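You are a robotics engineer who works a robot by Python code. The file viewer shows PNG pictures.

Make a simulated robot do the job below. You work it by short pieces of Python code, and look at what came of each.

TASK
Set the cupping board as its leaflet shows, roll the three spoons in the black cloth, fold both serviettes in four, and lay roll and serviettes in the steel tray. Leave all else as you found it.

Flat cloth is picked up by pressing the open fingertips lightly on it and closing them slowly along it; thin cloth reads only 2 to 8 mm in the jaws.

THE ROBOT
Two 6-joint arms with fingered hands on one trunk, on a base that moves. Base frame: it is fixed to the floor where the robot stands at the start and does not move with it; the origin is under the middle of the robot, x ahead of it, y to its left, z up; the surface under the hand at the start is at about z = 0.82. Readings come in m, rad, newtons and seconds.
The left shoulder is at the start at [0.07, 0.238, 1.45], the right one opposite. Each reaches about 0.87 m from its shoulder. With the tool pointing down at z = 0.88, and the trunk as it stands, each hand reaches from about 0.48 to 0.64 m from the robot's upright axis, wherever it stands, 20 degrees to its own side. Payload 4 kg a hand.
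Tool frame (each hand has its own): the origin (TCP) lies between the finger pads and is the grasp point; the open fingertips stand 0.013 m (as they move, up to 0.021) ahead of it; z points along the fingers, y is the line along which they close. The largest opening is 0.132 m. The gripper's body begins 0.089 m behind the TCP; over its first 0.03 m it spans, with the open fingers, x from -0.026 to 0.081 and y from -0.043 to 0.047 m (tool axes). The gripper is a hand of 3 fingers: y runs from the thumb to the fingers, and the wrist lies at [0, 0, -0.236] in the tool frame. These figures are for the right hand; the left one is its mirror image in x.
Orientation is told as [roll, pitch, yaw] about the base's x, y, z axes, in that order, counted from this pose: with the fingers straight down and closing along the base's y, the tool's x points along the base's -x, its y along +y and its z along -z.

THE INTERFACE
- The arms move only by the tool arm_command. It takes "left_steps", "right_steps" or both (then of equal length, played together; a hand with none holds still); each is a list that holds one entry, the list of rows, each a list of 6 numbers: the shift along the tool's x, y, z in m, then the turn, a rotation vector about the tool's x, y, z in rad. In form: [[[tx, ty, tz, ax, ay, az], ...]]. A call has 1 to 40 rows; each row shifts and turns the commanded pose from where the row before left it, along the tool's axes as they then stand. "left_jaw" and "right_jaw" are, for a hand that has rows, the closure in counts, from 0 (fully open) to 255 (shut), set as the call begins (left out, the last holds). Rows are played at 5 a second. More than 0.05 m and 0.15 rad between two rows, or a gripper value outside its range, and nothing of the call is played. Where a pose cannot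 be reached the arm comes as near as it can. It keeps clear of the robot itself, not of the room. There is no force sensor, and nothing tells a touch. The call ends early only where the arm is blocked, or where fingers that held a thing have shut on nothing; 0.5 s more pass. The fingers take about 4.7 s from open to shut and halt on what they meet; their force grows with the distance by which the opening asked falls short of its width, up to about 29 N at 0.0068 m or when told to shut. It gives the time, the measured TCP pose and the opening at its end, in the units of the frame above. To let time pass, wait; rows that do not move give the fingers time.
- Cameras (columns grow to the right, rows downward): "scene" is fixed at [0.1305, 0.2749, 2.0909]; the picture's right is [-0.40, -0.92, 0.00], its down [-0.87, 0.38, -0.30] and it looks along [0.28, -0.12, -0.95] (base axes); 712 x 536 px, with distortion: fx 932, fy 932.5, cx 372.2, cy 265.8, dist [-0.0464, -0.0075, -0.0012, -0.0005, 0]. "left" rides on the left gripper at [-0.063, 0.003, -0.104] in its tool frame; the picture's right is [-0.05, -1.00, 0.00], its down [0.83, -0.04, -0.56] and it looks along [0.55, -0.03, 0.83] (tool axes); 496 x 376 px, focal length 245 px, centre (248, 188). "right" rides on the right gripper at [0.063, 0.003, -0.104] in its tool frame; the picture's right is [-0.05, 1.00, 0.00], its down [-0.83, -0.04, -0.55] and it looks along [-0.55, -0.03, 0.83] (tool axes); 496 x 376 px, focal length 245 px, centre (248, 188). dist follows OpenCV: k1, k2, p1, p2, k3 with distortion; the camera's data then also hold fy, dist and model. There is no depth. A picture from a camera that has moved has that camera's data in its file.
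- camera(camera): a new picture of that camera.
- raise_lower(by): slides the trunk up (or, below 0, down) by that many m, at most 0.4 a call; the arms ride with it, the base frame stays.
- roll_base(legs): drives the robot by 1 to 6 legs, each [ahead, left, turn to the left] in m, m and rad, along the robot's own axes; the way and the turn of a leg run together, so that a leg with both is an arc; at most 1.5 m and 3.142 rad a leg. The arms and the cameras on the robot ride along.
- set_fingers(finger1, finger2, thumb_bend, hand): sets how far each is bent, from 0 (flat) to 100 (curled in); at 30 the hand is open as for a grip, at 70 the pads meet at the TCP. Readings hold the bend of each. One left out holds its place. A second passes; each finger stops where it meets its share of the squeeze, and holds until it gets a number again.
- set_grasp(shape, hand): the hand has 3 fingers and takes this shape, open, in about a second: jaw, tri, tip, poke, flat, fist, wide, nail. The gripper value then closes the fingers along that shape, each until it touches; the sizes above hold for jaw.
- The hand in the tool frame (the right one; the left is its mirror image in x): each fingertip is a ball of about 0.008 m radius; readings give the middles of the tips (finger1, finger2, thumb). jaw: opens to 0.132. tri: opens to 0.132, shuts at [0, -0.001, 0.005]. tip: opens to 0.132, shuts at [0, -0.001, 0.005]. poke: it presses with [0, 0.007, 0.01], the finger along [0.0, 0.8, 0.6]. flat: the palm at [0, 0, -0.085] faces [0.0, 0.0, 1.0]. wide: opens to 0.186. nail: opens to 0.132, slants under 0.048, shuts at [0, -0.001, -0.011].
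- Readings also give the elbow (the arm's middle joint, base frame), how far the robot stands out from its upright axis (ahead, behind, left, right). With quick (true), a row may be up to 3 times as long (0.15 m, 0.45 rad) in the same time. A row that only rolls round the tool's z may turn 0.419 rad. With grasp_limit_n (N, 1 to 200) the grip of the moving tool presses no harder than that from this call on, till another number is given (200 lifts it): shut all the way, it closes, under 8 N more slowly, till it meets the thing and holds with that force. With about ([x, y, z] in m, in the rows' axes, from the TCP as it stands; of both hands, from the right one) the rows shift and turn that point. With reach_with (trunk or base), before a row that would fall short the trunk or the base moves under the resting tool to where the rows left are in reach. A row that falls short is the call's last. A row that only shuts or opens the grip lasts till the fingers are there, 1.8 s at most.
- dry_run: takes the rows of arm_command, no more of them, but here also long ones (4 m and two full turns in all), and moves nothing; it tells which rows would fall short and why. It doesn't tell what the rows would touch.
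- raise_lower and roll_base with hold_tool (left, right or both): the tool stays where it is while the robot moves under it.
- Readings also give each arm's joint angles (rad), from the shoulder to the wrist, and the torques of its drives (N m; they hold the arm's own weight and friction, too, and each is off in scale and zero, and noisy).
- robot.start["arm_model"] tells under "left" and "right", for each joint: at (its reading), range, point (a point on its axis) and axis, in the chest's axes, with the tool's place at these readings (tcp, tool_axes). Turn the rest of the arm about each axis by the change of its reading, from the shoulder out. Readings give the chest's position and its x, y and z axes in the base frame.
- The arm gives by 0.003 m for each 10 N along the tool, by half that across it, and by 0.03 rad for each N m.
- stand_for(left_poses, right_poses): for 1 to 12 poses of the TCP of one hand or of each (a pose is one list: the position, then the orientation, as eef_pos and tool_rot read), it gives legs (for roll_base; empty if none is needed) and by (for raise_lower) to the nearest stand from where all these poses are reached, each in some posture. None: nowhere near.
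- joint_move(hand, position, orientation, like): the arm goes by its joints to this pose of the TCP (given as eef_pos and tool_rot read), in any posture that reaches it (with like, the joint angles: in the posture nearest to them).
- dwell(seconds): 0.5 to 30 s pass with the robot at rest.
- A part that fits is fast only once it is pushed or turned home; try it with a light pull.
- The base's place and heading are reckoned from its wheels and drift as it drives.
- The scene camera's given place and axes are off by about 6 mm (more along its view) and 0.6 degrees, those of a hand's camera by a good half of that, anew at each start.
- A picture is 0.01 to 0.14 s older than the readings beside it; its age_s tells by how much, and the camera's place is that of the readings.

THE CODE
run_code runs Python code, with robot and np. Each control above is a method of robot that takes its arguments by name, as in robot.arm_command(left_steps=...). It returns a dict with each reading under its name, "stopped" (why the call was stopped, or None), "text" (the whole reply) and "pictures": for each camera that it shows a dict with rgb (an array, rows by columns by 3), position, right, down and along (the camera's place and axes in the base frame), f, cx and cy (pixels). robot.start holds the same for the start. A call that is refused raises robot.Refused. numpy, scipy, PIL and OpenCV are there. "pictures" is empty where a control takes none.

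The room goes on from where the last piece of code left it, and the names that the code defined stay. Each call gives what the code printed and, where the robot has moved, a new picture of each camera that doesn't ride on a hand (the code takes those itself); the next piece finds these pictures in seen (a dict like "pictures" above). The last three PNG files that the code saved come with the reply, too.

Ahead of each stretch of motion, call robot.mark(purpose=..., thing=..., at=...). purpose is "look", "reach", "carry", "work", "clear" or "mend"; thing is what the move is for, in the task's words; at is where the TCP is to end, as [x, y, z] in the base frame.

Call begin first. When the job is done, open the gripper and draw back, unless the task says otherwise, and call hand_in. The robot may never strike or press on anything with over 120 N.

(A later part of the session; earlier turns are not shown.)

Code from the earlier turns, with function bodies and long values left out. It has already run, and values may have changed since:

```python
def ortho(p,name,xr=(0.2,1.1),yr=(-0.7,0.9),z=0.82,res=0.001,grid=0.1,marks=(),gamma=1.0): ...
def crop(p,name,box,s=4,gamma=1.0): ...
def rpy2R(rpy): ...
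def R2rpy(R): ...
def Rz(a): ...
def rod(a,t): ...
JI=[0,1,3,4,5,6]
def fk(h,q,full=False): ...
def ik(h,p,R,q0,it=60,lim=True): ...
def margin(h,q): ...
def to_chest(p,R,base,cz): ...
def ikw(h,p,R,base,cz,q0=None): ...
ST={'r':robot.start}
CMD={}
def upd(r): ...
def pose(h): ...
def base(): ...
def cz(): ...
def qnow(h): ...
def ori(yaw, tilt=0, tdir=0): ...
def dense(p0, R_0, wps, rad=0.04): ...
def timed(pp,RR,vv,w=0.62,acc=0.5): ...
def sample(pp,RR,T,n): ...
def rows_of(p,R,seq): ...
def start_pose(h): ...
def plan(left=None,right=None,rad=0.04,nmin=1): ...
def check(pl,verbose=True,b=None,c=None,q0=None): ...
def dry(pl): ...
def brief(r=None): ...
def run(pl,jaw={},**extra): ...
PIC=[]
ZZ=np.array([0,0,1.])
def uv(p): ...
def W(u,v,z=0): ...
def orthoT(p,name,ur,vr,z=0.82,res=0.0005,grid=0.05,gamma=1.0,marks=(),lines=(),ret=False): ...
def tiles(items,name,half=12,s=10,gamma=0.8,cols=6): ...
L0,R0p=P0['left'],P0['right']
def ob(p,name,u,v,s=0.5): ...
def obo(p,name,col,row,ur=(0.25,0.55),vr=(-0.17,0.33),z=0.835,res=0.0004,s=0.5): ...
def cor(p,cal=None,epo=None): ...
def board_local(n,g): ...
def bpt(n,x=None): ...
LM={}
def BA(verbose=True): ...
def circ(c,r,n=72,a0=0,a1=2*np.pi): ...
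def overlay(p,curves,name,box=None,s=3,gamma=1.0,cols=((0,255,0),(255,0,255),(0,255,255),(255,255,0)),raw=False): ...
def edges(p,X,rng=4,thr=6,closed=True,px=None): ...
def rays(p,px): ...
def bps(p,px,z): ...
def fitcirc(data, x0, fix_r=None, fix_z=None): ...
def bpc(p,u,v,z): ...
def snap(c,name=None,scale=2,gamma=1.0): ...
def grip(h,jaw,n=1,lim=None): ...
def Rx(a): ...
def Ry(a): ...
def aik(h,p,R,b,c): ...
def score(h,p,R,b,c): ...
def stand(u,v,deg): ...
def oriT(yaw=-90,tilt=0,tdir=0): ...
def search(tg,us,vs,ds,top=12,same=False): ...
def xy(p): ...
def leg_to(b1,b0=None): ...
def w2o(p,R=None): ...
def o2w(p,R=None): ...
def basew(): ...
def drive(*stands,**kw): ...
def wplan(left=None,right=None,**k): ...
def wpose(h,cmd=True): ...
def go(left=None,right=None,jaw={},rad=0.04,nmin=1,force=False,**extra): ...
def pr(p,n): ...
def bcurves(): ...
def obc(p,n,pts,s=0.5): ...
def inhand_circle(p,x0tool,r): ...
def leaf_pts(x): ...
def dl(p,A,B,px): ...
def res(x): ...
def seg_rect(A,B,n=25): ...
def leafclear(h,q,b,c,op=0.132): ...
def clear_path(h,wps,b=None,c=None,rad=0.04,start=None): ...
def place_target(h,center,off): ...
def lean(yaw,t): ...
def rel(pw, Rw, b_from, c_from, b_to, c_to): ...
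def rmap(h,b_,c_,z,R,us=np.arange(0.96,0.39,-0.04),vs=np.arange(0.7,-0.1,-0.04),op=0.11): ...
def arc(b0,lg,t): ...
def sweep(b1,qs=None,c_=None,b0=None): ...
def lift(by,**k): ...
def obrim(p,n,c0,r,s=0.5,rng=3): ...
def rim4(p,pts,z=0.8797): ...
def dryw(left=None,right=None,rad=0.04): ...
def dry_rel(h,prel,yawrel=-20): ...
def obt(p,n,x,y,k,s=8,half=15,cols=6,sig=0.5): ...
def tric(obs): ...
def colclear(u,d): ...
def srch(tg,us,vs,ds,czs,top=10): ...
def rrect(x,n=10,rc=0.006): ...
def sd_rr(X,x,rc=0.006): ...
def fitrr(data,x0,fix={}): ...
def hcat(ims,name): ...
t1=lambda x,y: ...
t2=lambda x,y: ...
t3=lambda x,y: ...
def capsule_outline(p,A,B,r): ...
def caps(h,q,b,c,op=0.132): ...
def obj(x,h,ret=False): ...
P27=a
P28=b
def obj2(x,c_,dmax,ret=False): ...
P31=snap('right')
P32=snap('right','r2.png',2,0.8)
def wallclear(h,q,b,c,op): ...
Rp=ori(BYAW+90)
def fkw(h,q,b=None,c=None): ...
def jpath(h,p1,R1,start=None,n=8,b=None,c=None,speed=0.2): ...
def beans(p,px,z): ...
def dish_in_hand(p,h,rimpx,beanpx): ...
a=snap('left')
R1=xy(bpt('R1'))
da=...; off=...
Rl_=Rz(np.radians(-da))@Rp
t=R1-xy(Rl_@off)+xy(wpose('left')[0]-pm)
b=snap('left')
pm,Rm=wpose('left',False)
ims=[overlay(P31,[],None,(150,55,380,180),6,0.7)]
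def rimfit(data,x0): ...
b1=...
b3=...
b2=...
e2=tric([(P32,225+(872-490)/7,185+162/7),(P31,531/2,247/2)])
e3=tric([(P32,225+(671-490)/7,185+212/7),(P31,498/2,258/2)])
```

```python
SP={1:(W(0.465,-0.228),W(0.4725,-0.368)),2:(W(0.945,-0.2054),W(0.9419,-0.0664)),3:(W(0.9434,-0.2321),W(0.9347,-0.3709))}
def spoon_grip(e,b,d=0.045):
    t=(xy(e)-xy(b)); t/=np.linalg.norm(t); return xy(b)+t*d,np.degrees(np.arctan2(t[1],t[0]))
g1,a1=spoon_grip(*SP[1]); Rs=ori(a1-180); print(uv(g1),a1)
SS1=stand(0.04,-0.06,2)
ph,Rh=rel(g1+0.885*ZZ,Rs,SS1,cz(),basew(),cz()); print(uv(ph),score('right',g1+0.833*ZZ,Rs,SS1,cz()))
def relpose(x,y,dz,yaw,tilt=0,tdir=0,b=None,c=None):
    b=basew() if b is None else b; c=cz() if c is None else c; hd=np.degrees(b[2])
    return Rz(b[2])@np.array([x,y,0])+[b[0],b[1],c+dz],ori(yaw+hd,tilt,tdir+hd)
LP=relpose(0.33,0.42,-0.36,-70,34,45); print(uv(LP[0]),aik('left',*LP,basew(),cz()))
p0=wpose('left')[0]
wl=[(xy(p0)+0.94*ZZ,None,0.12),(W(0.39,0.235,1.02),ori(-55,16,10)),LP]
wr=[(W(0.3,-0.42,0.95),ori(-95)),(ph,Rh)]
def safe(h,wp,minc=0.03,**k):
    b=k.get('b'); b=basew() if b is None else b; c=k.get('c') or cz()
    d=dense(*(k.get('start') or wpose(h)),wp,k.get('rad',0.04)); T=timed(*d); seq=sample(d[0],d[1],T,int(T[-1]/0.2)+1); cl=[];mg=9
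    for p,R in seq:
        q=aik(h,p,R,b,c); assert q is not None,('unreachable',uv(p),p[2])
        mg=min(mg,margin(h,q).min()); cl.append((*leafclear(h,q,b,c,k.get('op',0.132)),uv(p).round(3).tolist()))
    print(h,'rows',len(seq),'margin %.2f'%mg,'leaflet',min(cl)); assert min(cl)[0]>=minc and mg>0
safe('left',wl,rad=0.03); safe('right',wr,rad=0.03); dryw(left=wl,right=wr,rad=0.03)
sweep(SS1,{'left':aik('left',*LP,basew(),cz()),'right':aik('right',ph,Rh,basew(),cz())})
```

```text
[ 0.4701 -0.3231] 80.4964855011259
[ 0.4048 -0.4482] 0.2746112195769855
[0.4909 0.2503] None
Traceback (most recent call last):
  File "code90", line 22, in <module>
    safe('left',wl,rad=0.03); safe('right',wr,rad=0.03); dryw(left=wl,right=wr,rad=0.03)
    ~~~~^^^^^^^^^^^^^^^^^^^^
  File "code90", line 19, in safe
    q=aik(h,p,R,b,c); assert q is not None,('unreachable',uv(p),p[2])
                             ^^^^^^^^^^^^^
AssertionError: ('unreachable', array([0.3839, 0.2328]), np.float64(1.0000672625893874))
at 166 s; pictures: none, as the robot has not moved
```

```python
QPARK=np.array([-0.25,0.35,0,2.35,0.15,-1.5,0.6])
print(fk('left',QPARK)[0]); LP=fkw('left',QPARK); print(uv(LP[0]),LP[0][2])
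wl=[(xy(p0)+0.94*ZZ,None,0.12)]+jpath('left',*LP,start=(xy(p0)+0.94*ZZ,wpose('left')[1]),n=4)
safe('left',wl,rad=0.03); safe('right',wr,rad=0.03); assert dryw(left=wl,right=wr,rad=0.03)
sweep(SS1,{'left':QPARK,'right':aik('right',ph,Rh,basew(),cz())})
```

```text
[ 0.4377  0.2987 -0.3714]
[0.5685 0.1051] 1.0881255680443354
left rows 17 margin 0.16 leaflet (0.129, 'f1', [0.523, 0.132])
right rows 11 margin 0.07 leaflet (0.613, 'cam', [0.405, -0.448])
17 every row is in reach
base [ 0.067 -0.074] col 0.208 | l tcp [0.57 0.11] z 1.09 leaf (0.146, 'f1') wall 0.36 | r tcp [ 0.4  -0.45] z 0.89 leaf (0.613, 'cam') wall 0.52
base [ 0.063 -0.071] col 0.217 | l tcp [0.56 0.13] z 1.09 leaf (0.142, 'f1') wall 0.38 | r tcp [ 0.42 -0.43] z 0.89 leaf (0.591, 'cam') wall 0.50
base [ 0.058 -0.069] col 0.227 | l tcp [0.54 0.16] z 1.09 leaf (0.144, 'f1') wall 0.39 | r tcp [ 0.43 -0.41] z 0.89 leaf (0.569, 'cam') wall 0.49
base [ 0.054 -0.066] col 0.236 | l tcp [0.52 0.18] z 1.09 leaf (0.153, 'f1') wall 0.41 | r tcp [ 0.44 -0.39] z 0.89 leaf (0.548, 'cam') wall 0.48
base [ 0.049 -0.064] col 0.245 | l tcp [0.51 0.21] z 1.09 leaf (0.164, 'f1') wall 0.43 | r tcp [ 0.45 -0.37] z 0.89 leaf (0.526, 'cam') wall 0.47
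base [ 0.045 -0.062] col 0.255 | l tcp [0.49 0.23] z 1.09 leaf (0.176, 'f1') wall 0.45 | r tcp [ 0.46 -0.35] z 0.89 leaf (0.504, 'cam') wall 0.46
base [ 0.04 -0.06] col 0.257 | l tcp [0.47 0.25] z 1.09 leaf (0.19, 'f1') wall 0.47 | r tcp [ 0.47 -0.32] z 0.89 leaf (0.482, 'cam') wall 0.45
at 166 s; pictures: scene
```

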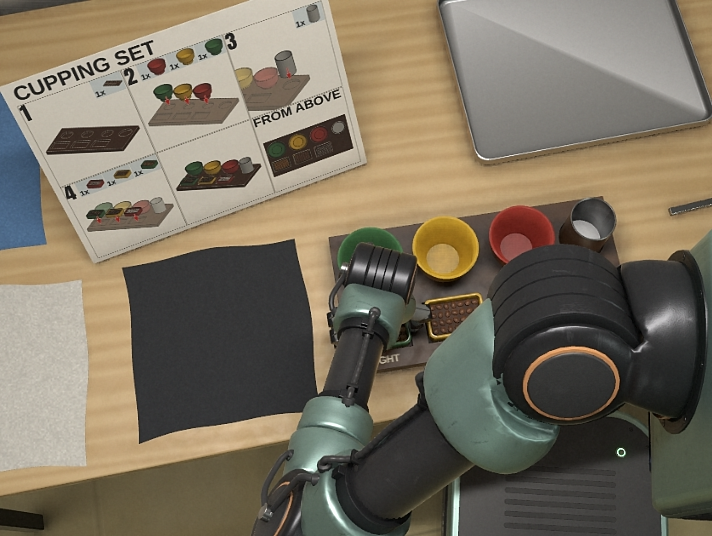

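```python
robot.mark(purpose='clear',thing='green dish',at=list(LP[0]))
r=upd(robot.set_fingers(finger1=43,finger2=43,thumb_bend=44,hand='left')); print(r['left_bend'],r['left_fingertips'])
b=snap('left'); overlay(b,bcurves()+[rrect([R1[0],R1[1],0.8576,np.radians(75.57),0.0795,0.054])],'a.png',(130,70,400,250),3,0.6)
robot.mark(purpose='reach',thing='spoon',at=list(g1+0.833*ZZ))
go(left=wl,right=wr,rad=0.03,jaw={'right':185})
drive(SS1)
def spoon_curve(e,b,z0=0.8197):
    t=xy(e)-xy(b); t/=np.linalg.norm(t); n=np.cross(ZZ,t)
    return np.vstack([circ(xy(b)+(z0+0.0103)*ZZ,0.022,30)]+[np.linspace(xy(b)+t*0.022+s*n,xy(e)+s*n,20)+(z0+0.0073)*ZZ for s in (-0.0055,0.0055)])
a=snap('right'); overlay(a,[spoon_curve(*SP[1])]+bcurves(),'b.png',None,3,0.8); print(ST['r']['right_fingertips'])
```

```text
[43.0, 43.0, 42.0] [[-0.0118, 0.0535, 0.005], [0.0121, 0.0532, 0.0048], [0.0001, -0.0519, 0.0045]]
pic left 54
  left at [ 0.5834 -0.0122  1.0883] err mm [ 0.1 -1.8  0.2] deg 0.39 open 0.0909 bend [43.0, 43.0, 42.0] cz 1.4595
  right at [ 0.3155 -0.5196  0.885 ] err mm [1.1 1.4 0. ] deg 0.30 open 0.0372 bend [59.0, 59.0, 58.0] cz 1.4595
legs [[-0.028  0.011  0.287]] stopped None now [ 0.0377 -0.0627] deg 2.1 ep 11 t 173.4
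pic right 55
[[0.0122, 0.0259, 0.005], [-0.012, 0.0249, 0.005], [0.0, -0.0269, 0.0037]]
at 173 s; pictures: scene, a.png, b.png
```

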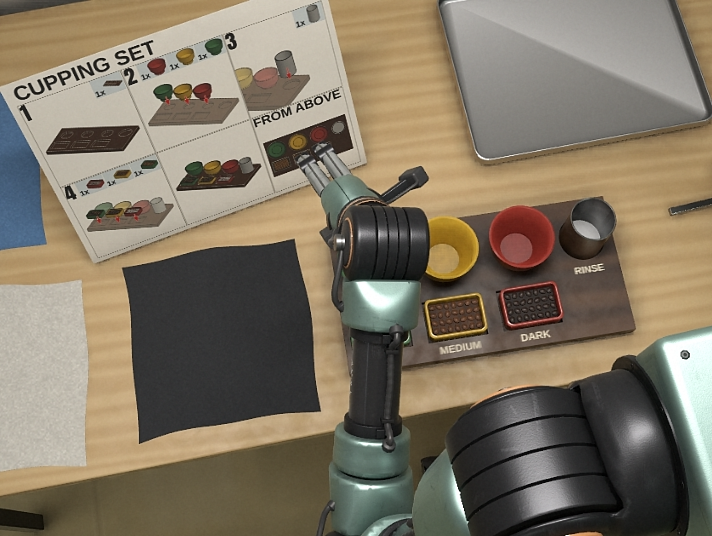

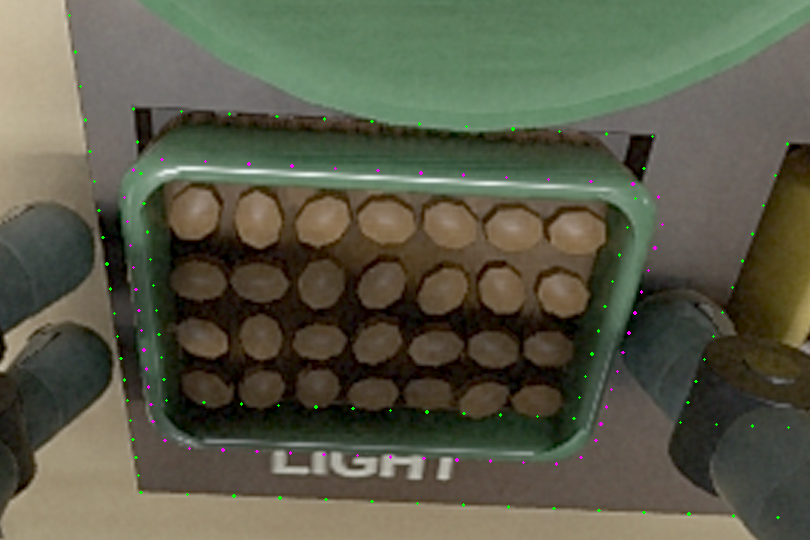

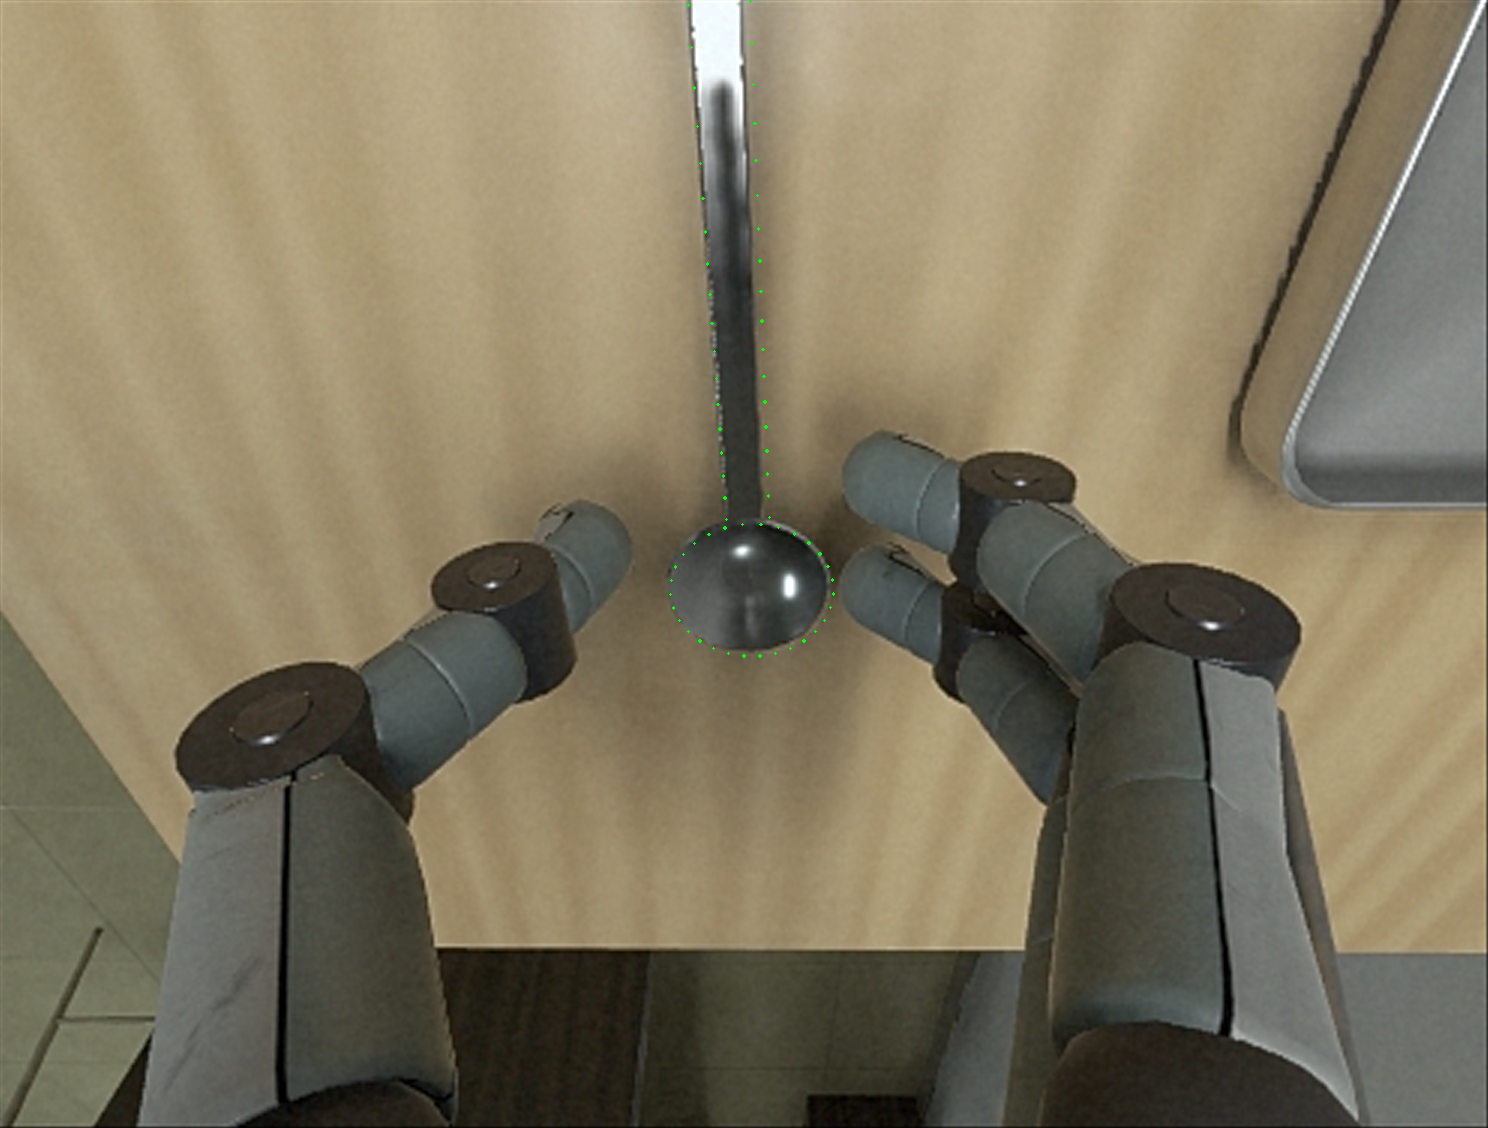

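```python
def spoon_from(p,bowlpx,hpx,z0=0.8197):
    x=fitcirc([(p,np.array(bowlpx,float))],np.r_[bps(p,np.array(bowlpx,float),z0+0.0103).mean(0),0.022],fix_z=z0+0.0103)
    h_=bps(p,np.array(hpx,float),z0+0.0073).mean(0); t=xy(h_)-xy(x); t/=np.linalg.norm(t); return xy(x)+t*0.139,xy(x)
def Fz(h,tq0):
    q=qnow(h); p,R,pts,axs=fk(h,q,True); J=np.cross(axs,p-pts); d=(np.array(ST['r'][h+'_joint torques'])-tq0)[JI]
    return np.linalg.lstsq(J[:3],d[:3],rcond=None)[0].round(1),d.round(2)
SP[1]=spoon_from(a,np.array([(667,588),(830,588),(748,518),(748,652)])/3,np.array([(691,10),(743,10)])/3)
g1,a1=spoon_grip(*SP[1]); Rs=ori(a1-180); print(uv(g1),a1)
tq0=np.array(ST['r']['right_joint torques']); e=xy(wpose('right')[0]-wpose('right',False)[0])
go(right=[(g1+0.85*ZZ,Rs,0.08),(g1+0.8325*ZZ,Rs,0.03)],rad=0.004)
print(wpose('right',False)[0]-g1,Fz('right',tq0))
b=snap('right'); overlay(b,[spoon_curve(*SP[1])],'a.png',(120,0,380,280),4,0.8)
```

```text
fit [ 0.3805 -0.4601  0.83    0.022 ] inl 1.0
[ 0.4693 -0.3214] 80.33188401623717
  right at [ 0.4036 -0.4091  0.8341] err mm [1.1 0.1 1.6] deg 0.14 open 0.0372 bend [59.0, 60.0, 58.0] cz 1.4596
[0.0011 0.0001 0.8341] (array([ 1.3, -0.2, -5.4]), array([-1.08, -0.07, -1.27,  0.02,  0.02, -0.02]))
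pic right 56
at 175 s; pictures: scene, a.png
```

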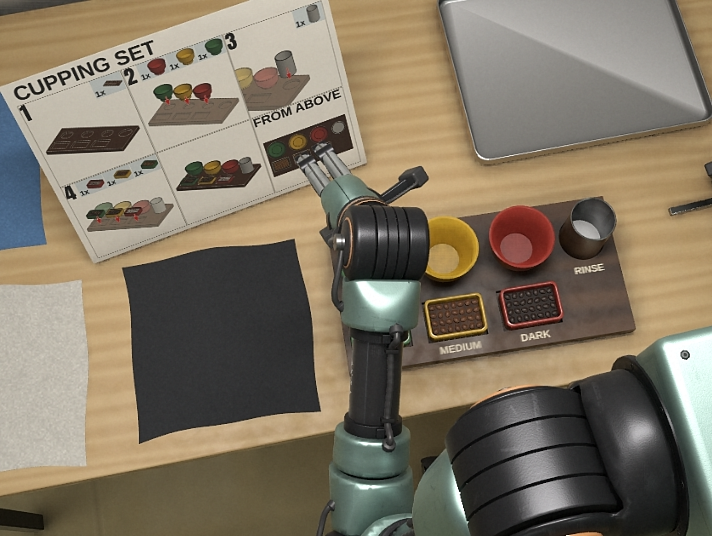

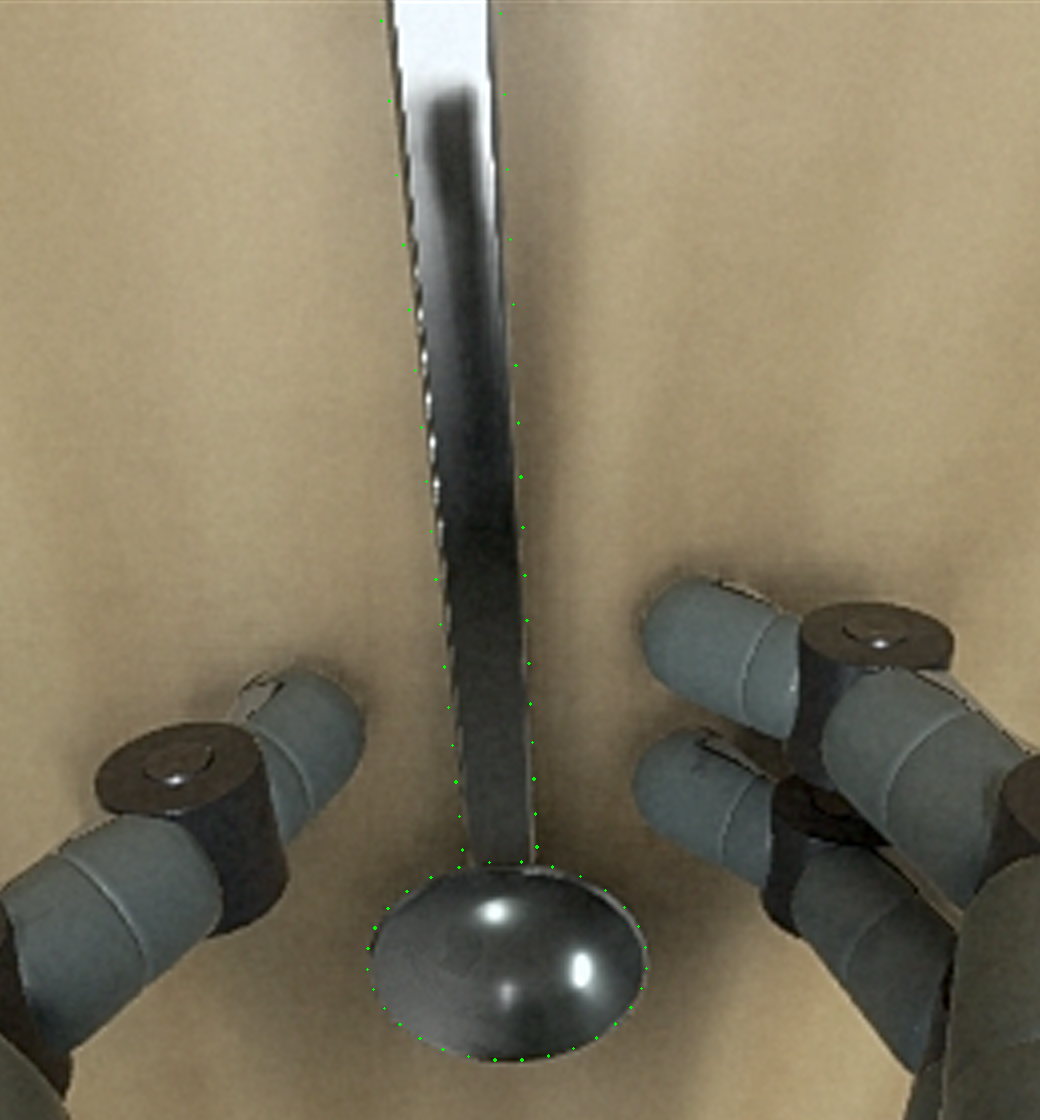

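```python
grip('right',255,1,lim=8)
b=snap('right'); 
robot.mark(purpose='carry',thing='spoon',at=list(W(0.361,0.4315,0.836)))
if 0.003<ST['r']['right_opening']<0.014:
    go(right=[(g1+0.86*ZZ,Rs,0.04),(g1+0.965*ZZ,Rs,0.15)],rad=0.004)
c_=snap('right')
hcat([overlay(p,[],None,(150,0,350,300),3.5,0.8) for p in (b,c_)],'a.png'); print(ST['r']['right_fingertips'])
```

```text
grip right t 177.3 open 0.0088 bend [70.0, 70.0, 67.0] tips [[0.0119, 0.0094, 0.0046], [-0.0124, 0.0088, 0.0039], [0.0002, -0.0128, 0.0039]] None
pic right 57
STOPPED stopped in row 6 (right hand): the held thing left the tool; the commanded pose is now the measured one
  right at [ 0.4025 -0.4094  0.9023] err mm [  0.   -0.2 -62.7] deg 0.22 open 0.0 bend [72.0, 72.0, 71.0] cz 1.4595
pic right 58
[[0.0118, 0.0043, 0.0039], [-0.0121, 0.004, 0.0038], [-0.0001, -0.0052, 0.0029]]
at 179 s; pictures: scene, a.png
```

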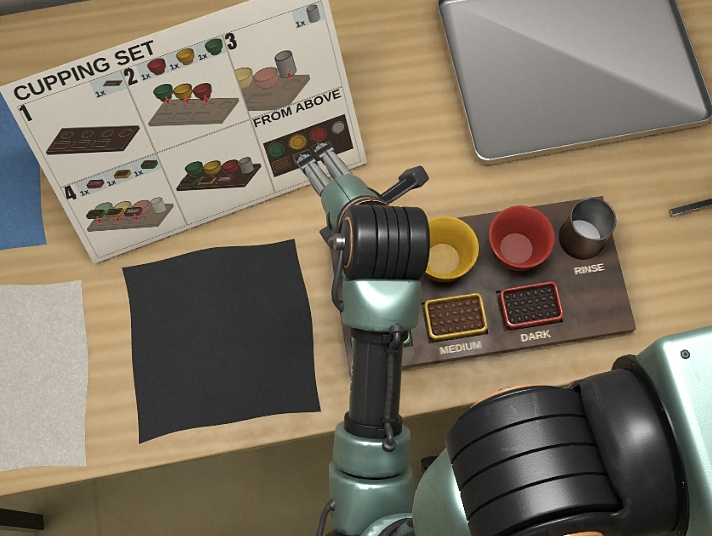

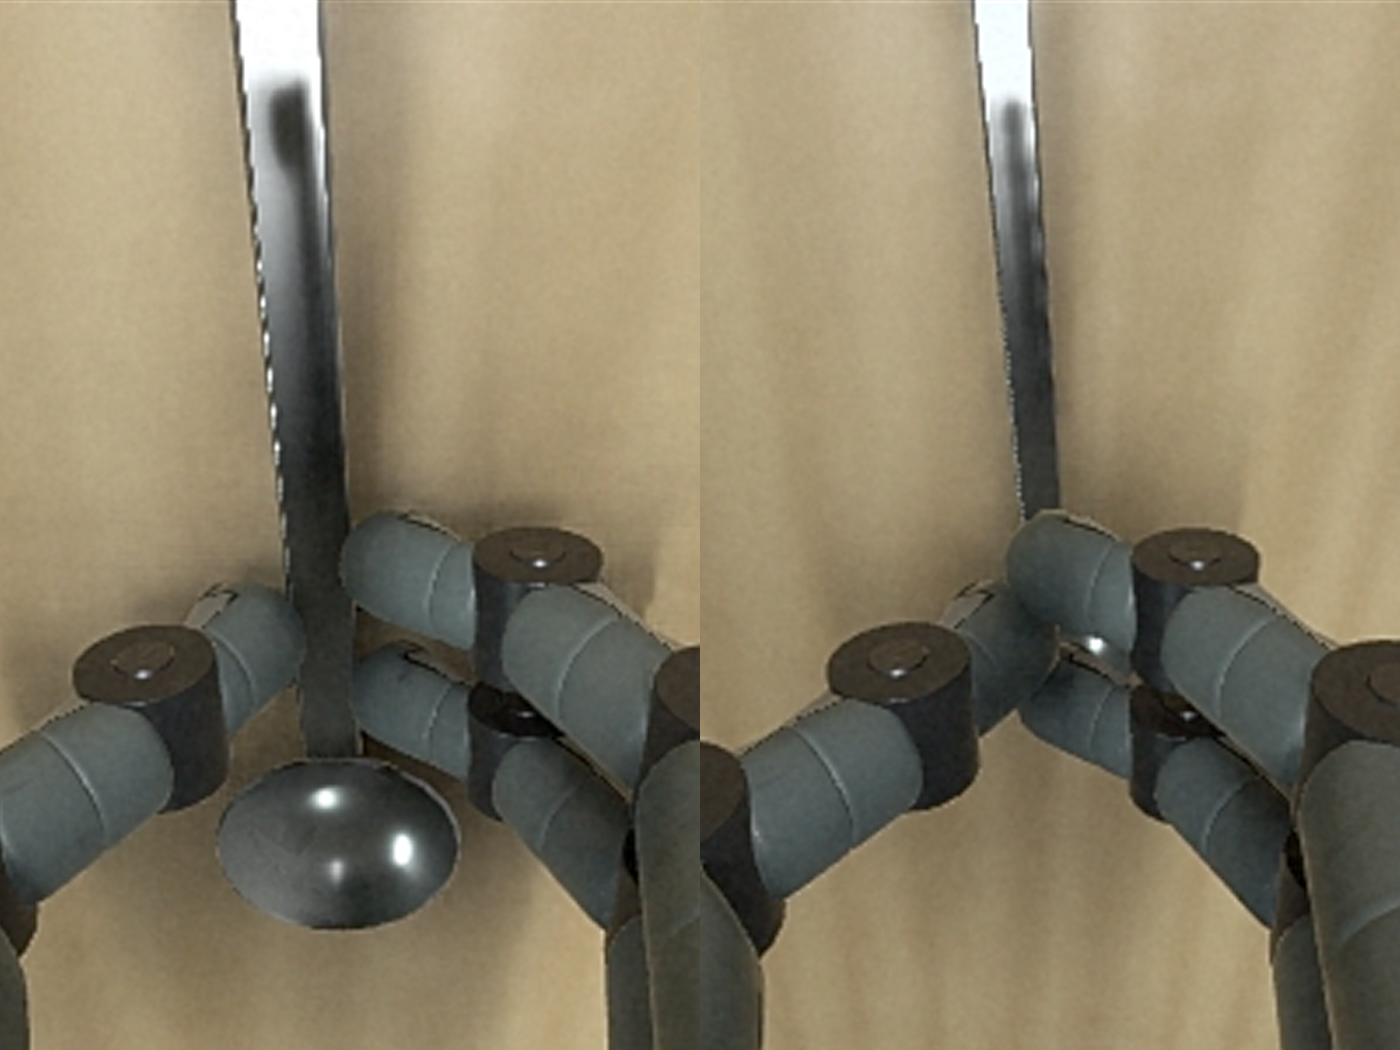

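```python
robot.mark(purpose='mend',thing='spoon',at=list(g1+0.83*ZZ))
r=upd(robot.set_grasp(shape='nail',hand='right')); CMD.clear(); print(r['right_opening'],r['right_fingertips'],r['right_bend'],r['clock'])
a=snap('right'); overlay(a,[spoon_curve(*SP[1])],'a.png',None,3,0.8)
```

```text
0.1318 [[0.0114, 0.0668, 0.0079], [-0.0116, 0.0656, 0.0094], [-0.0001, -0.0726, 0.006]] [34.0, 35.0, 32.0] 179.7
pic right 59
at 180 s; pictures: scene, a.png
```

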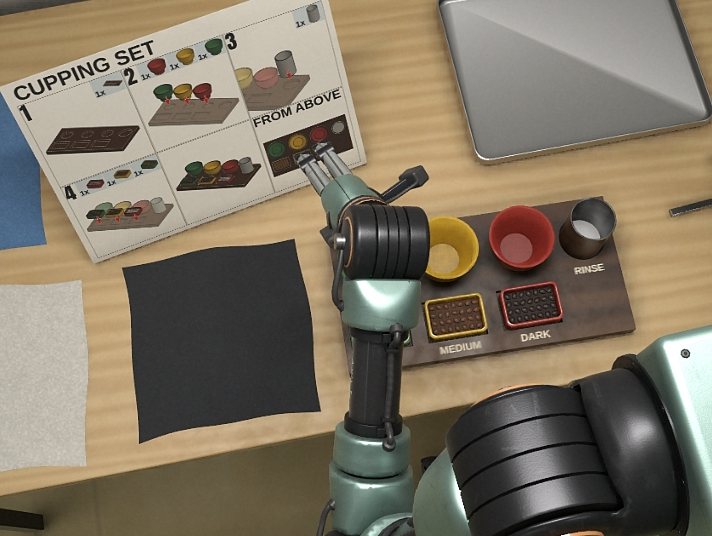

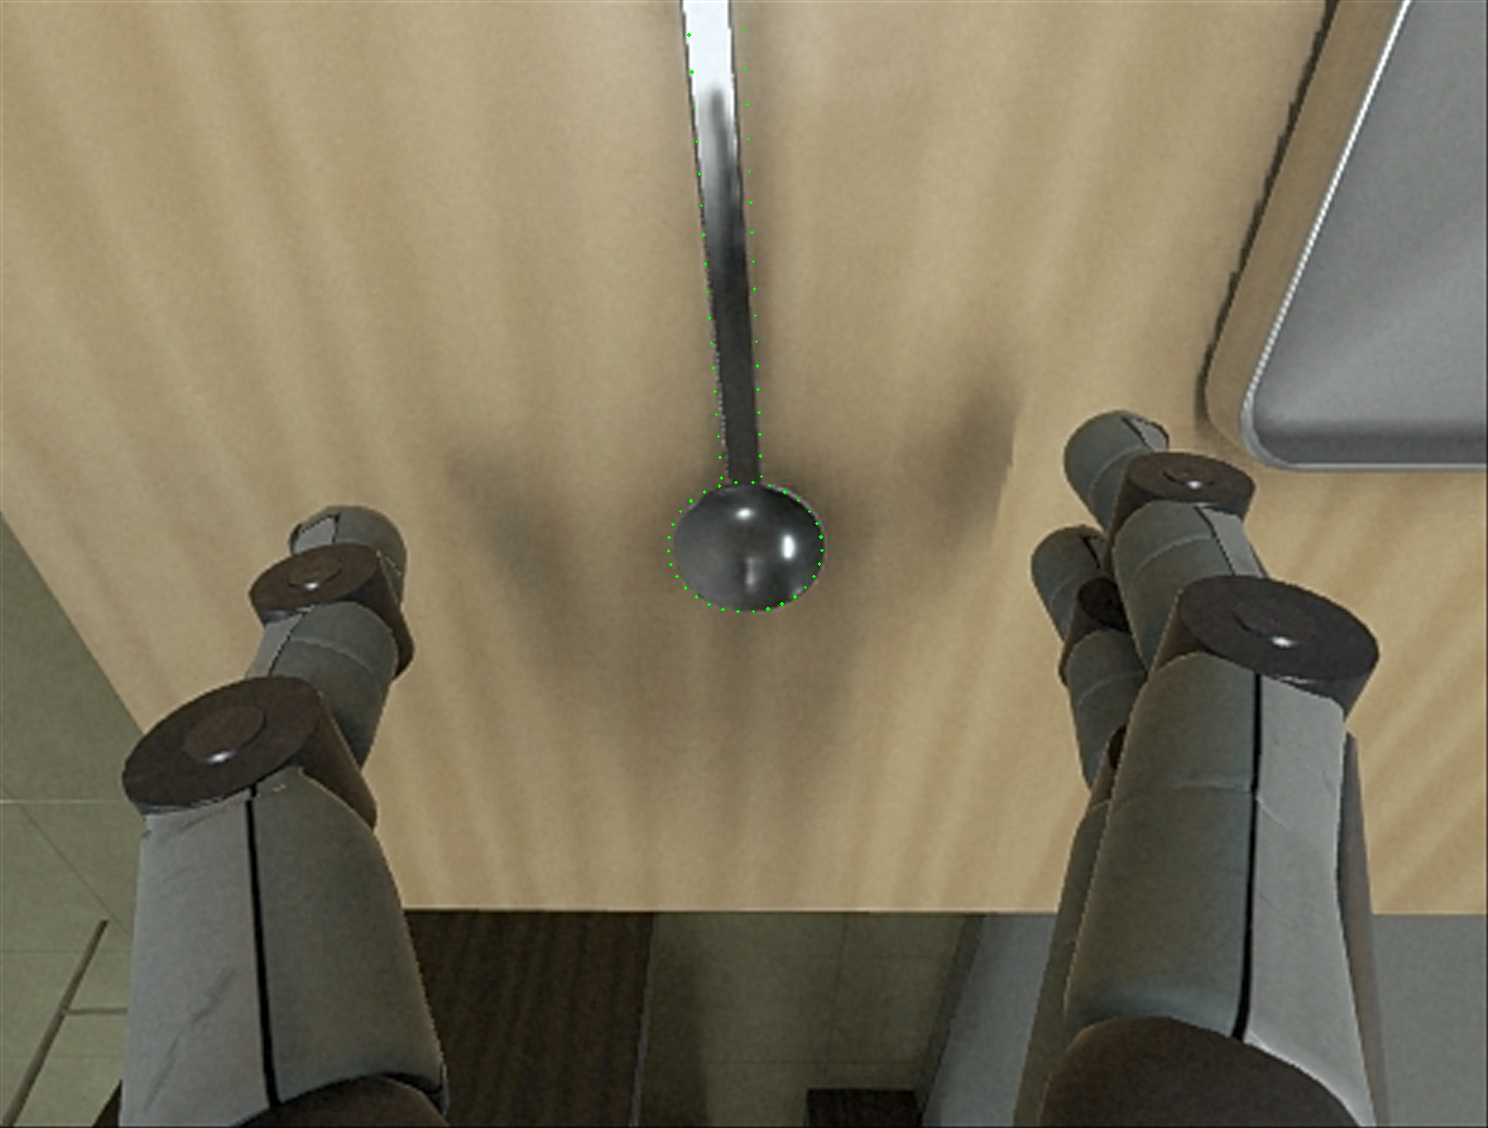

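```python
SP[1]=spoon_from(a,np.array([(672,548),(824,548),(747,484),(748,612)])/3,np.array([(683,10),(732,10)])/3)
g1,a1=spoon_grip(*SP[1]); Rs=ori(a1-180); print(uv(g1),a1)
go(right=[(g1+0.85*ZZ,Rs,0.03)],jaw={'right':212},nmin=19)
r=ST['r']; print(r['right_fingertips'],r['clock'])
b=snap('right'); overlay(b,[spoon_curve(*SP[1])],'a.png',None,3,0.8)
```

```text
fit [ 0.3813 -0.4606  0.83    0.0217] inl 1.0
[ 0.4692 -0.3217] 81.40454088586695
  right at [ 0.4029 -0.41    0.8498] err mm [ 0.5 -0.5 -0.2] deg 0.12 open 0.0222 bend [69.0, 69.0, 52.0] cz 1.4595
[[0.0119, 0.0191, -0.0114], [-0.0115, 0.0182, -0.011], [-0.0003, -0.0199, -0.0111]] 184.0
pic right 60
at 184 s; pictures: scene, a.png
```

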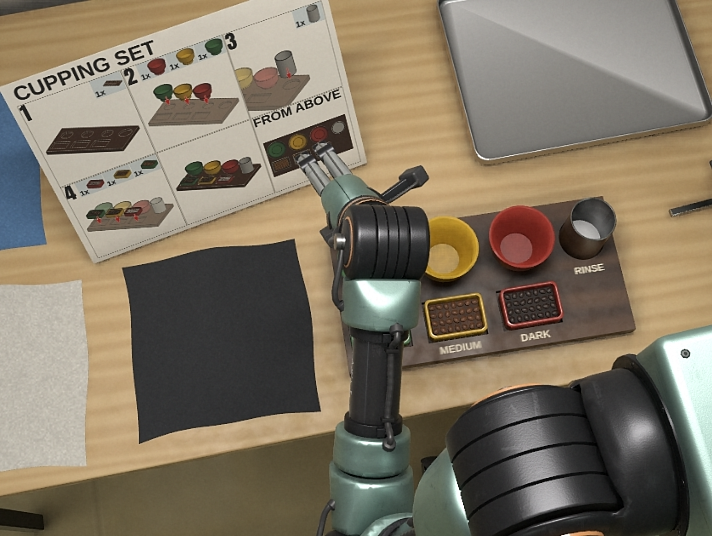

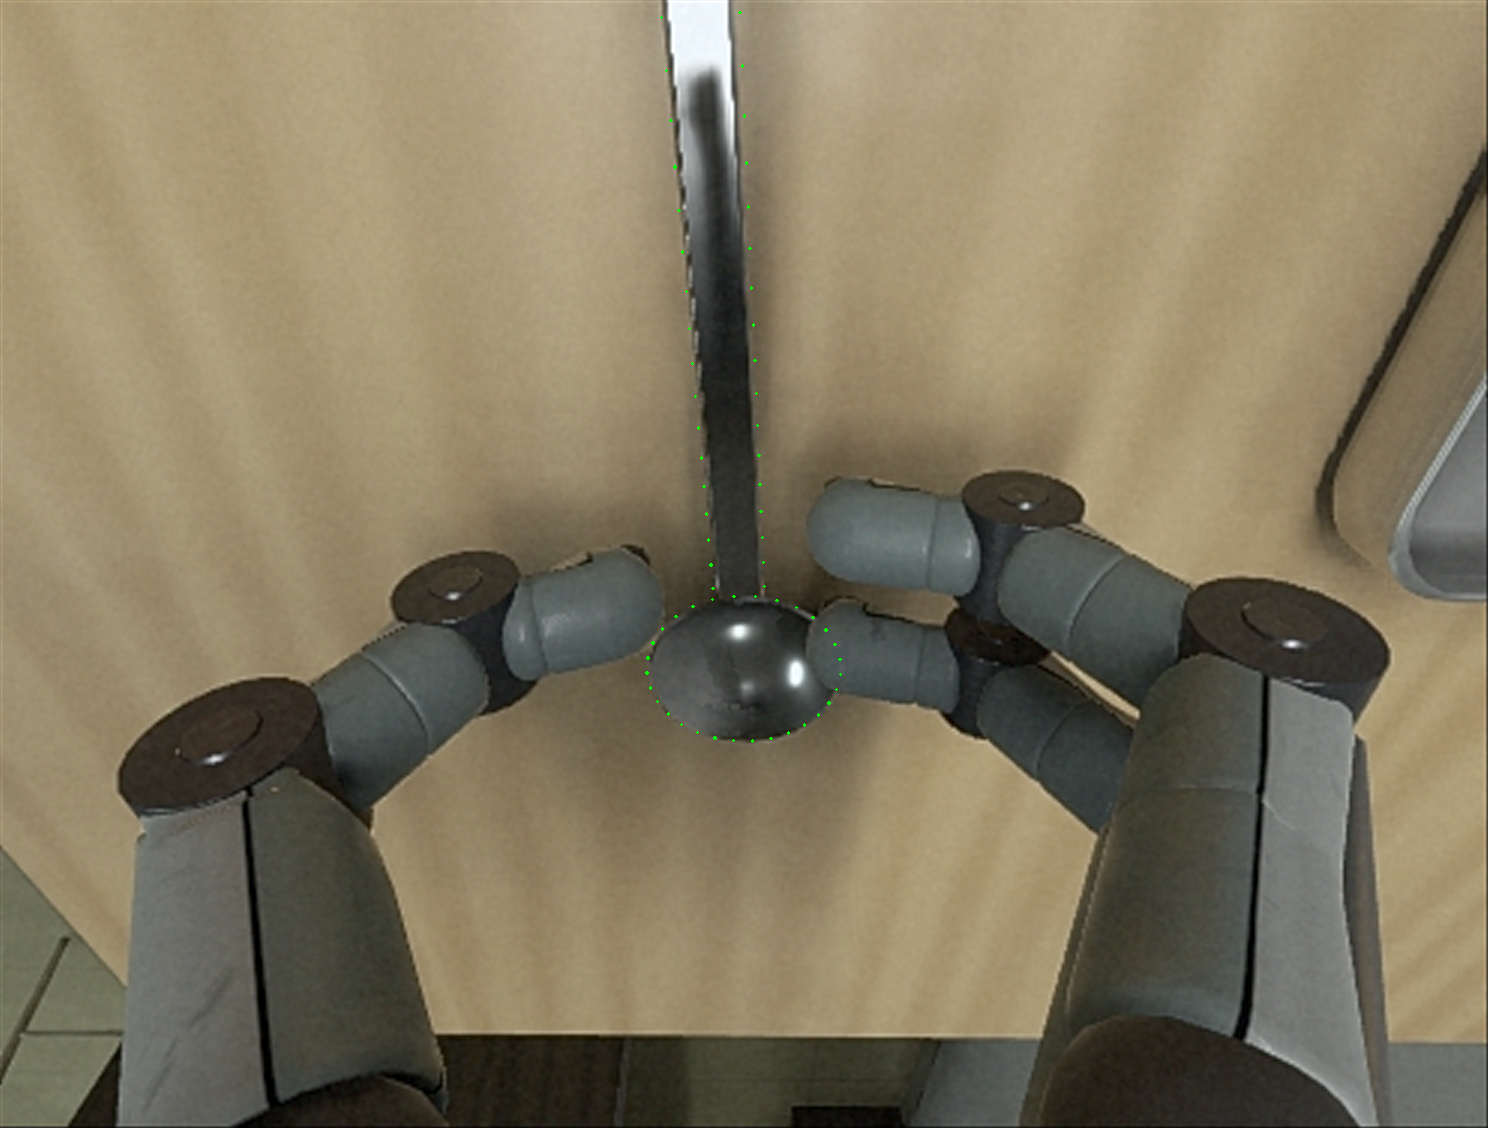

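```python
tq0=np.array(ST['r']['right_joint torques'])
go(right=[(g1+0.828*ZZ,Rs,0.05),(g1+0.8185*ZZ,Rs,0.02)],rad=0.002)
print(Fz('right',tq0),ST['r']['right_fingertips'])
```

```text
right at [ 0.4026 -0.4093  0.8184] err mm [ 0.2  0.2 -0.1] deg 0.12 open 0.0222 bend [69.0, 69.0, 52.0] cz 1.4595
(array([ 1.4, -1.3, -2.5]), array([ 0.03,  0.79, -0.34,  0.18,  0.14, -0.08])) [[0.0119, 0.0191, -0.0114], [-0.0115, 0.0182, -0.011], [-0.0003, -0.0199, -0.0111]]
at 185 s; pictures: scene
```

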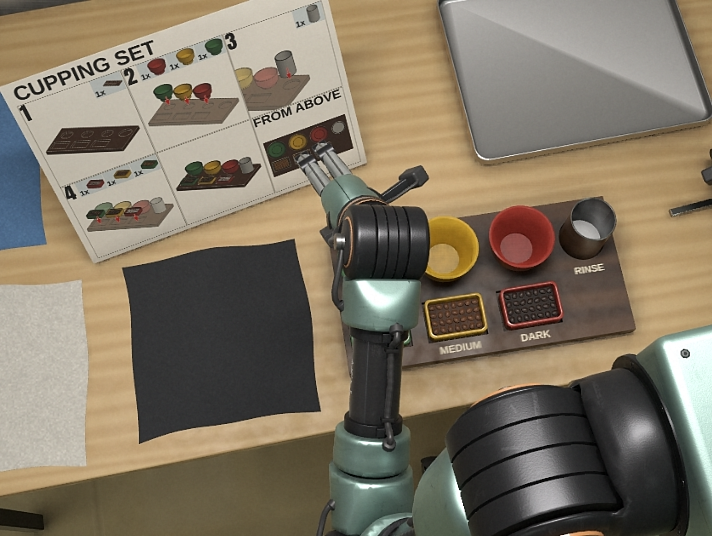

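```python
go(right=[(g1+0.8162*ZZ,Rs,0.02)])
print(Fz('right',tq0),ST['r']['right_fingertips'])
b=snap('right'); overlay(b,[],'a.png',(120,0,380,300),4,0.8)
```

```text
right at [ 0.4027 -0.4092  0.8165] err mm [0.3 0.3 0.3] deg 0.12 open 0.0224 bend [69.0, 69.0, 52.0] cz 1.4596
(array([  6.9,  -1.3, -11.5]), array([ 0.36,  0.41, -1.3 ,  0.24,  0.37, -0.08])) [[0.0119, 0.0191, -0.0114], [-0.0115, 0.0182, -0.011], [-0.0003, -0.0199, -0.0111]]
pic right 61
at 186 s; pictures: scene, a.png
```

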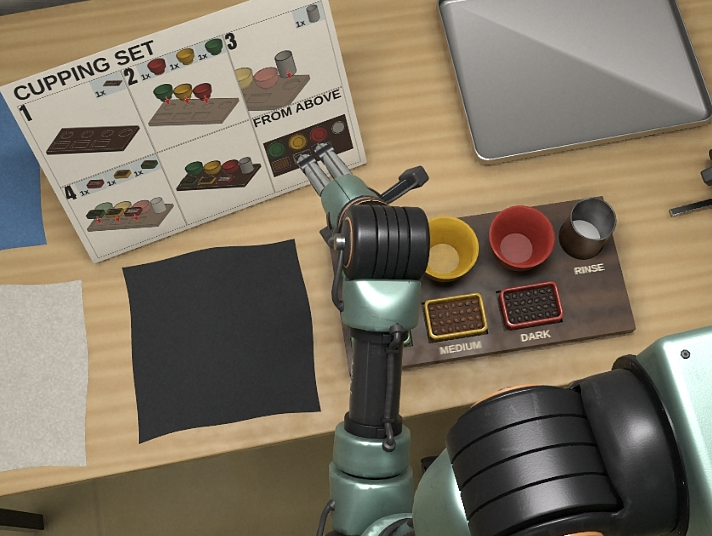

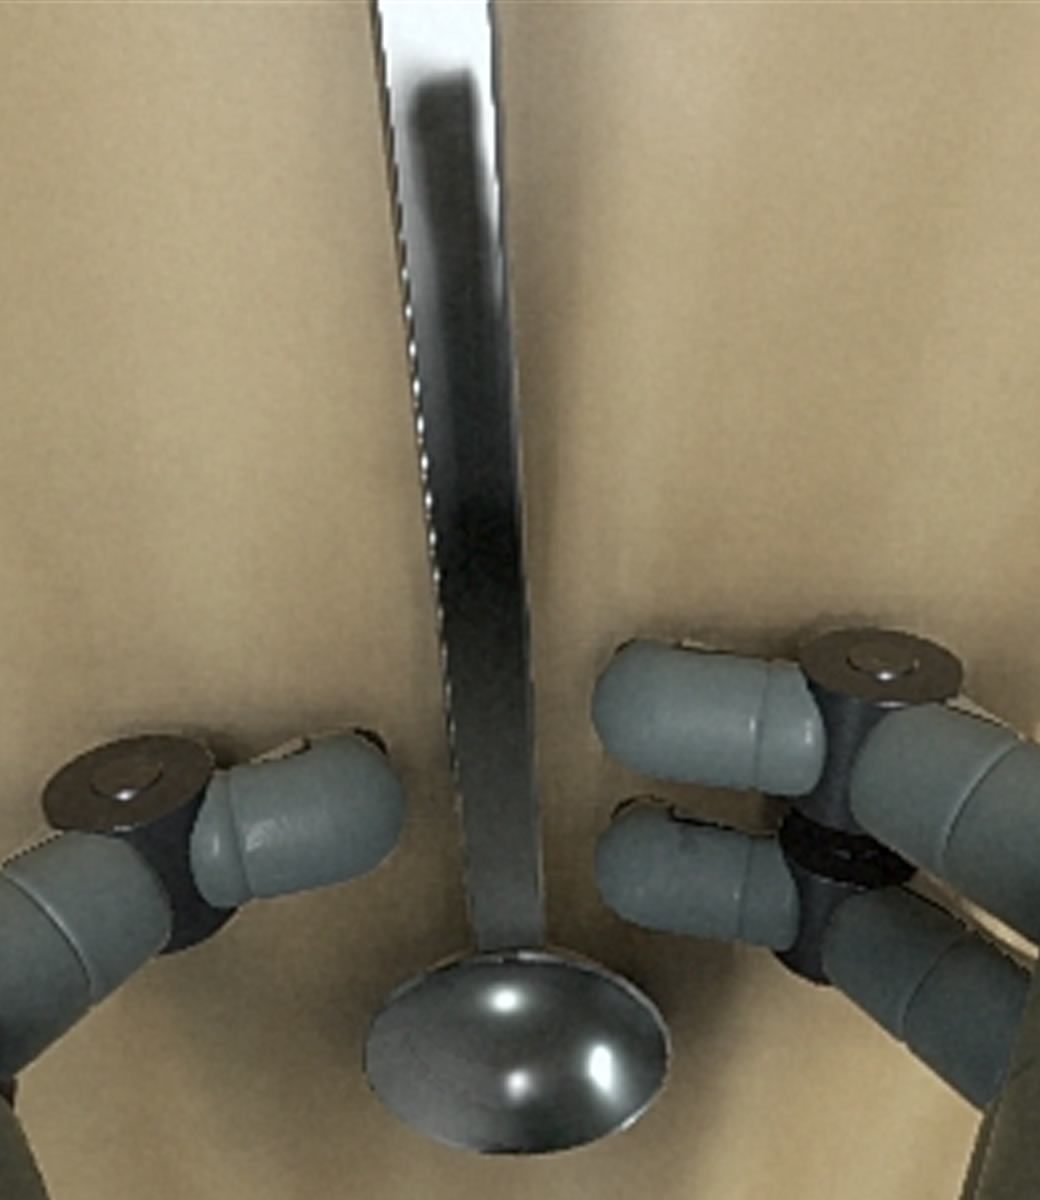

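```python
go(right=[(g1+0.8147*ZZ,Rs,0.02)])
print(Fz('right',tq0),ST['r']['right_fingertips'])
```

```text
right at [ 0.4027 -0.4092  0.8165] err mm [0.3 0.3 1.8] deg 0.12 open 0.0227 bend [69.0, 69.0, 52.0] cz 1.4596
(array([ 2.1, -1.8, -6.9]), array([-1.11,  0.91, -1.48,  0.05,  0.38, -0.05])) [[0.0119, 0.0191, -0.0114], [-0.0115, 0.0182, -0.011], [-0.0003, -0.0199, -0.0111]]
at 186 s; pictures: scene
```

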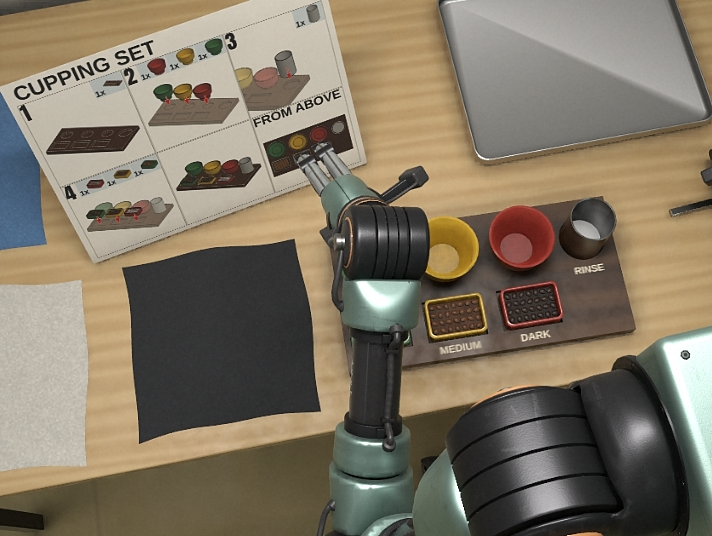

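```python
grip('right',255,1,lim=5)
b=snap('right')
robot.mark(purpose='carry',thing='spoon',at=list(W(0.361,0.4315,0.82)))
go(right=[(g1+0.85*ZZ,Rs,0.04)])
c_=snap('right')
hcat([overlay(p,[],None,(150,0,350,300),3.5,0.8) for p in (b,c_)],'a.png'); print(ST['r']['right_fingertips'])
```

```text
grip right t 187.6 open 0.009 bend [74.0, 74.0, 90.0] tips [[0.0121, 0.0098, -0.0126], [-0.0123, 0.0105, -0.0123], [0.0001, -0.0142, -0.0125]] None
pic right 62
  right at [ 0.4024 -0.4093  0.8497] err mm [ 0.   0.2 -0.3] deg 0.12 open 0.0066 bend [74.0, 73.0, 57.0] cz 1.4595
pic right 63
[[0.012, 0.0099, -0.0113], [-0.012, 0.0088, -0.0109], [0.0005, -0.0128, -0.0117]]
at 189 s; pictures: scene, a.png
```

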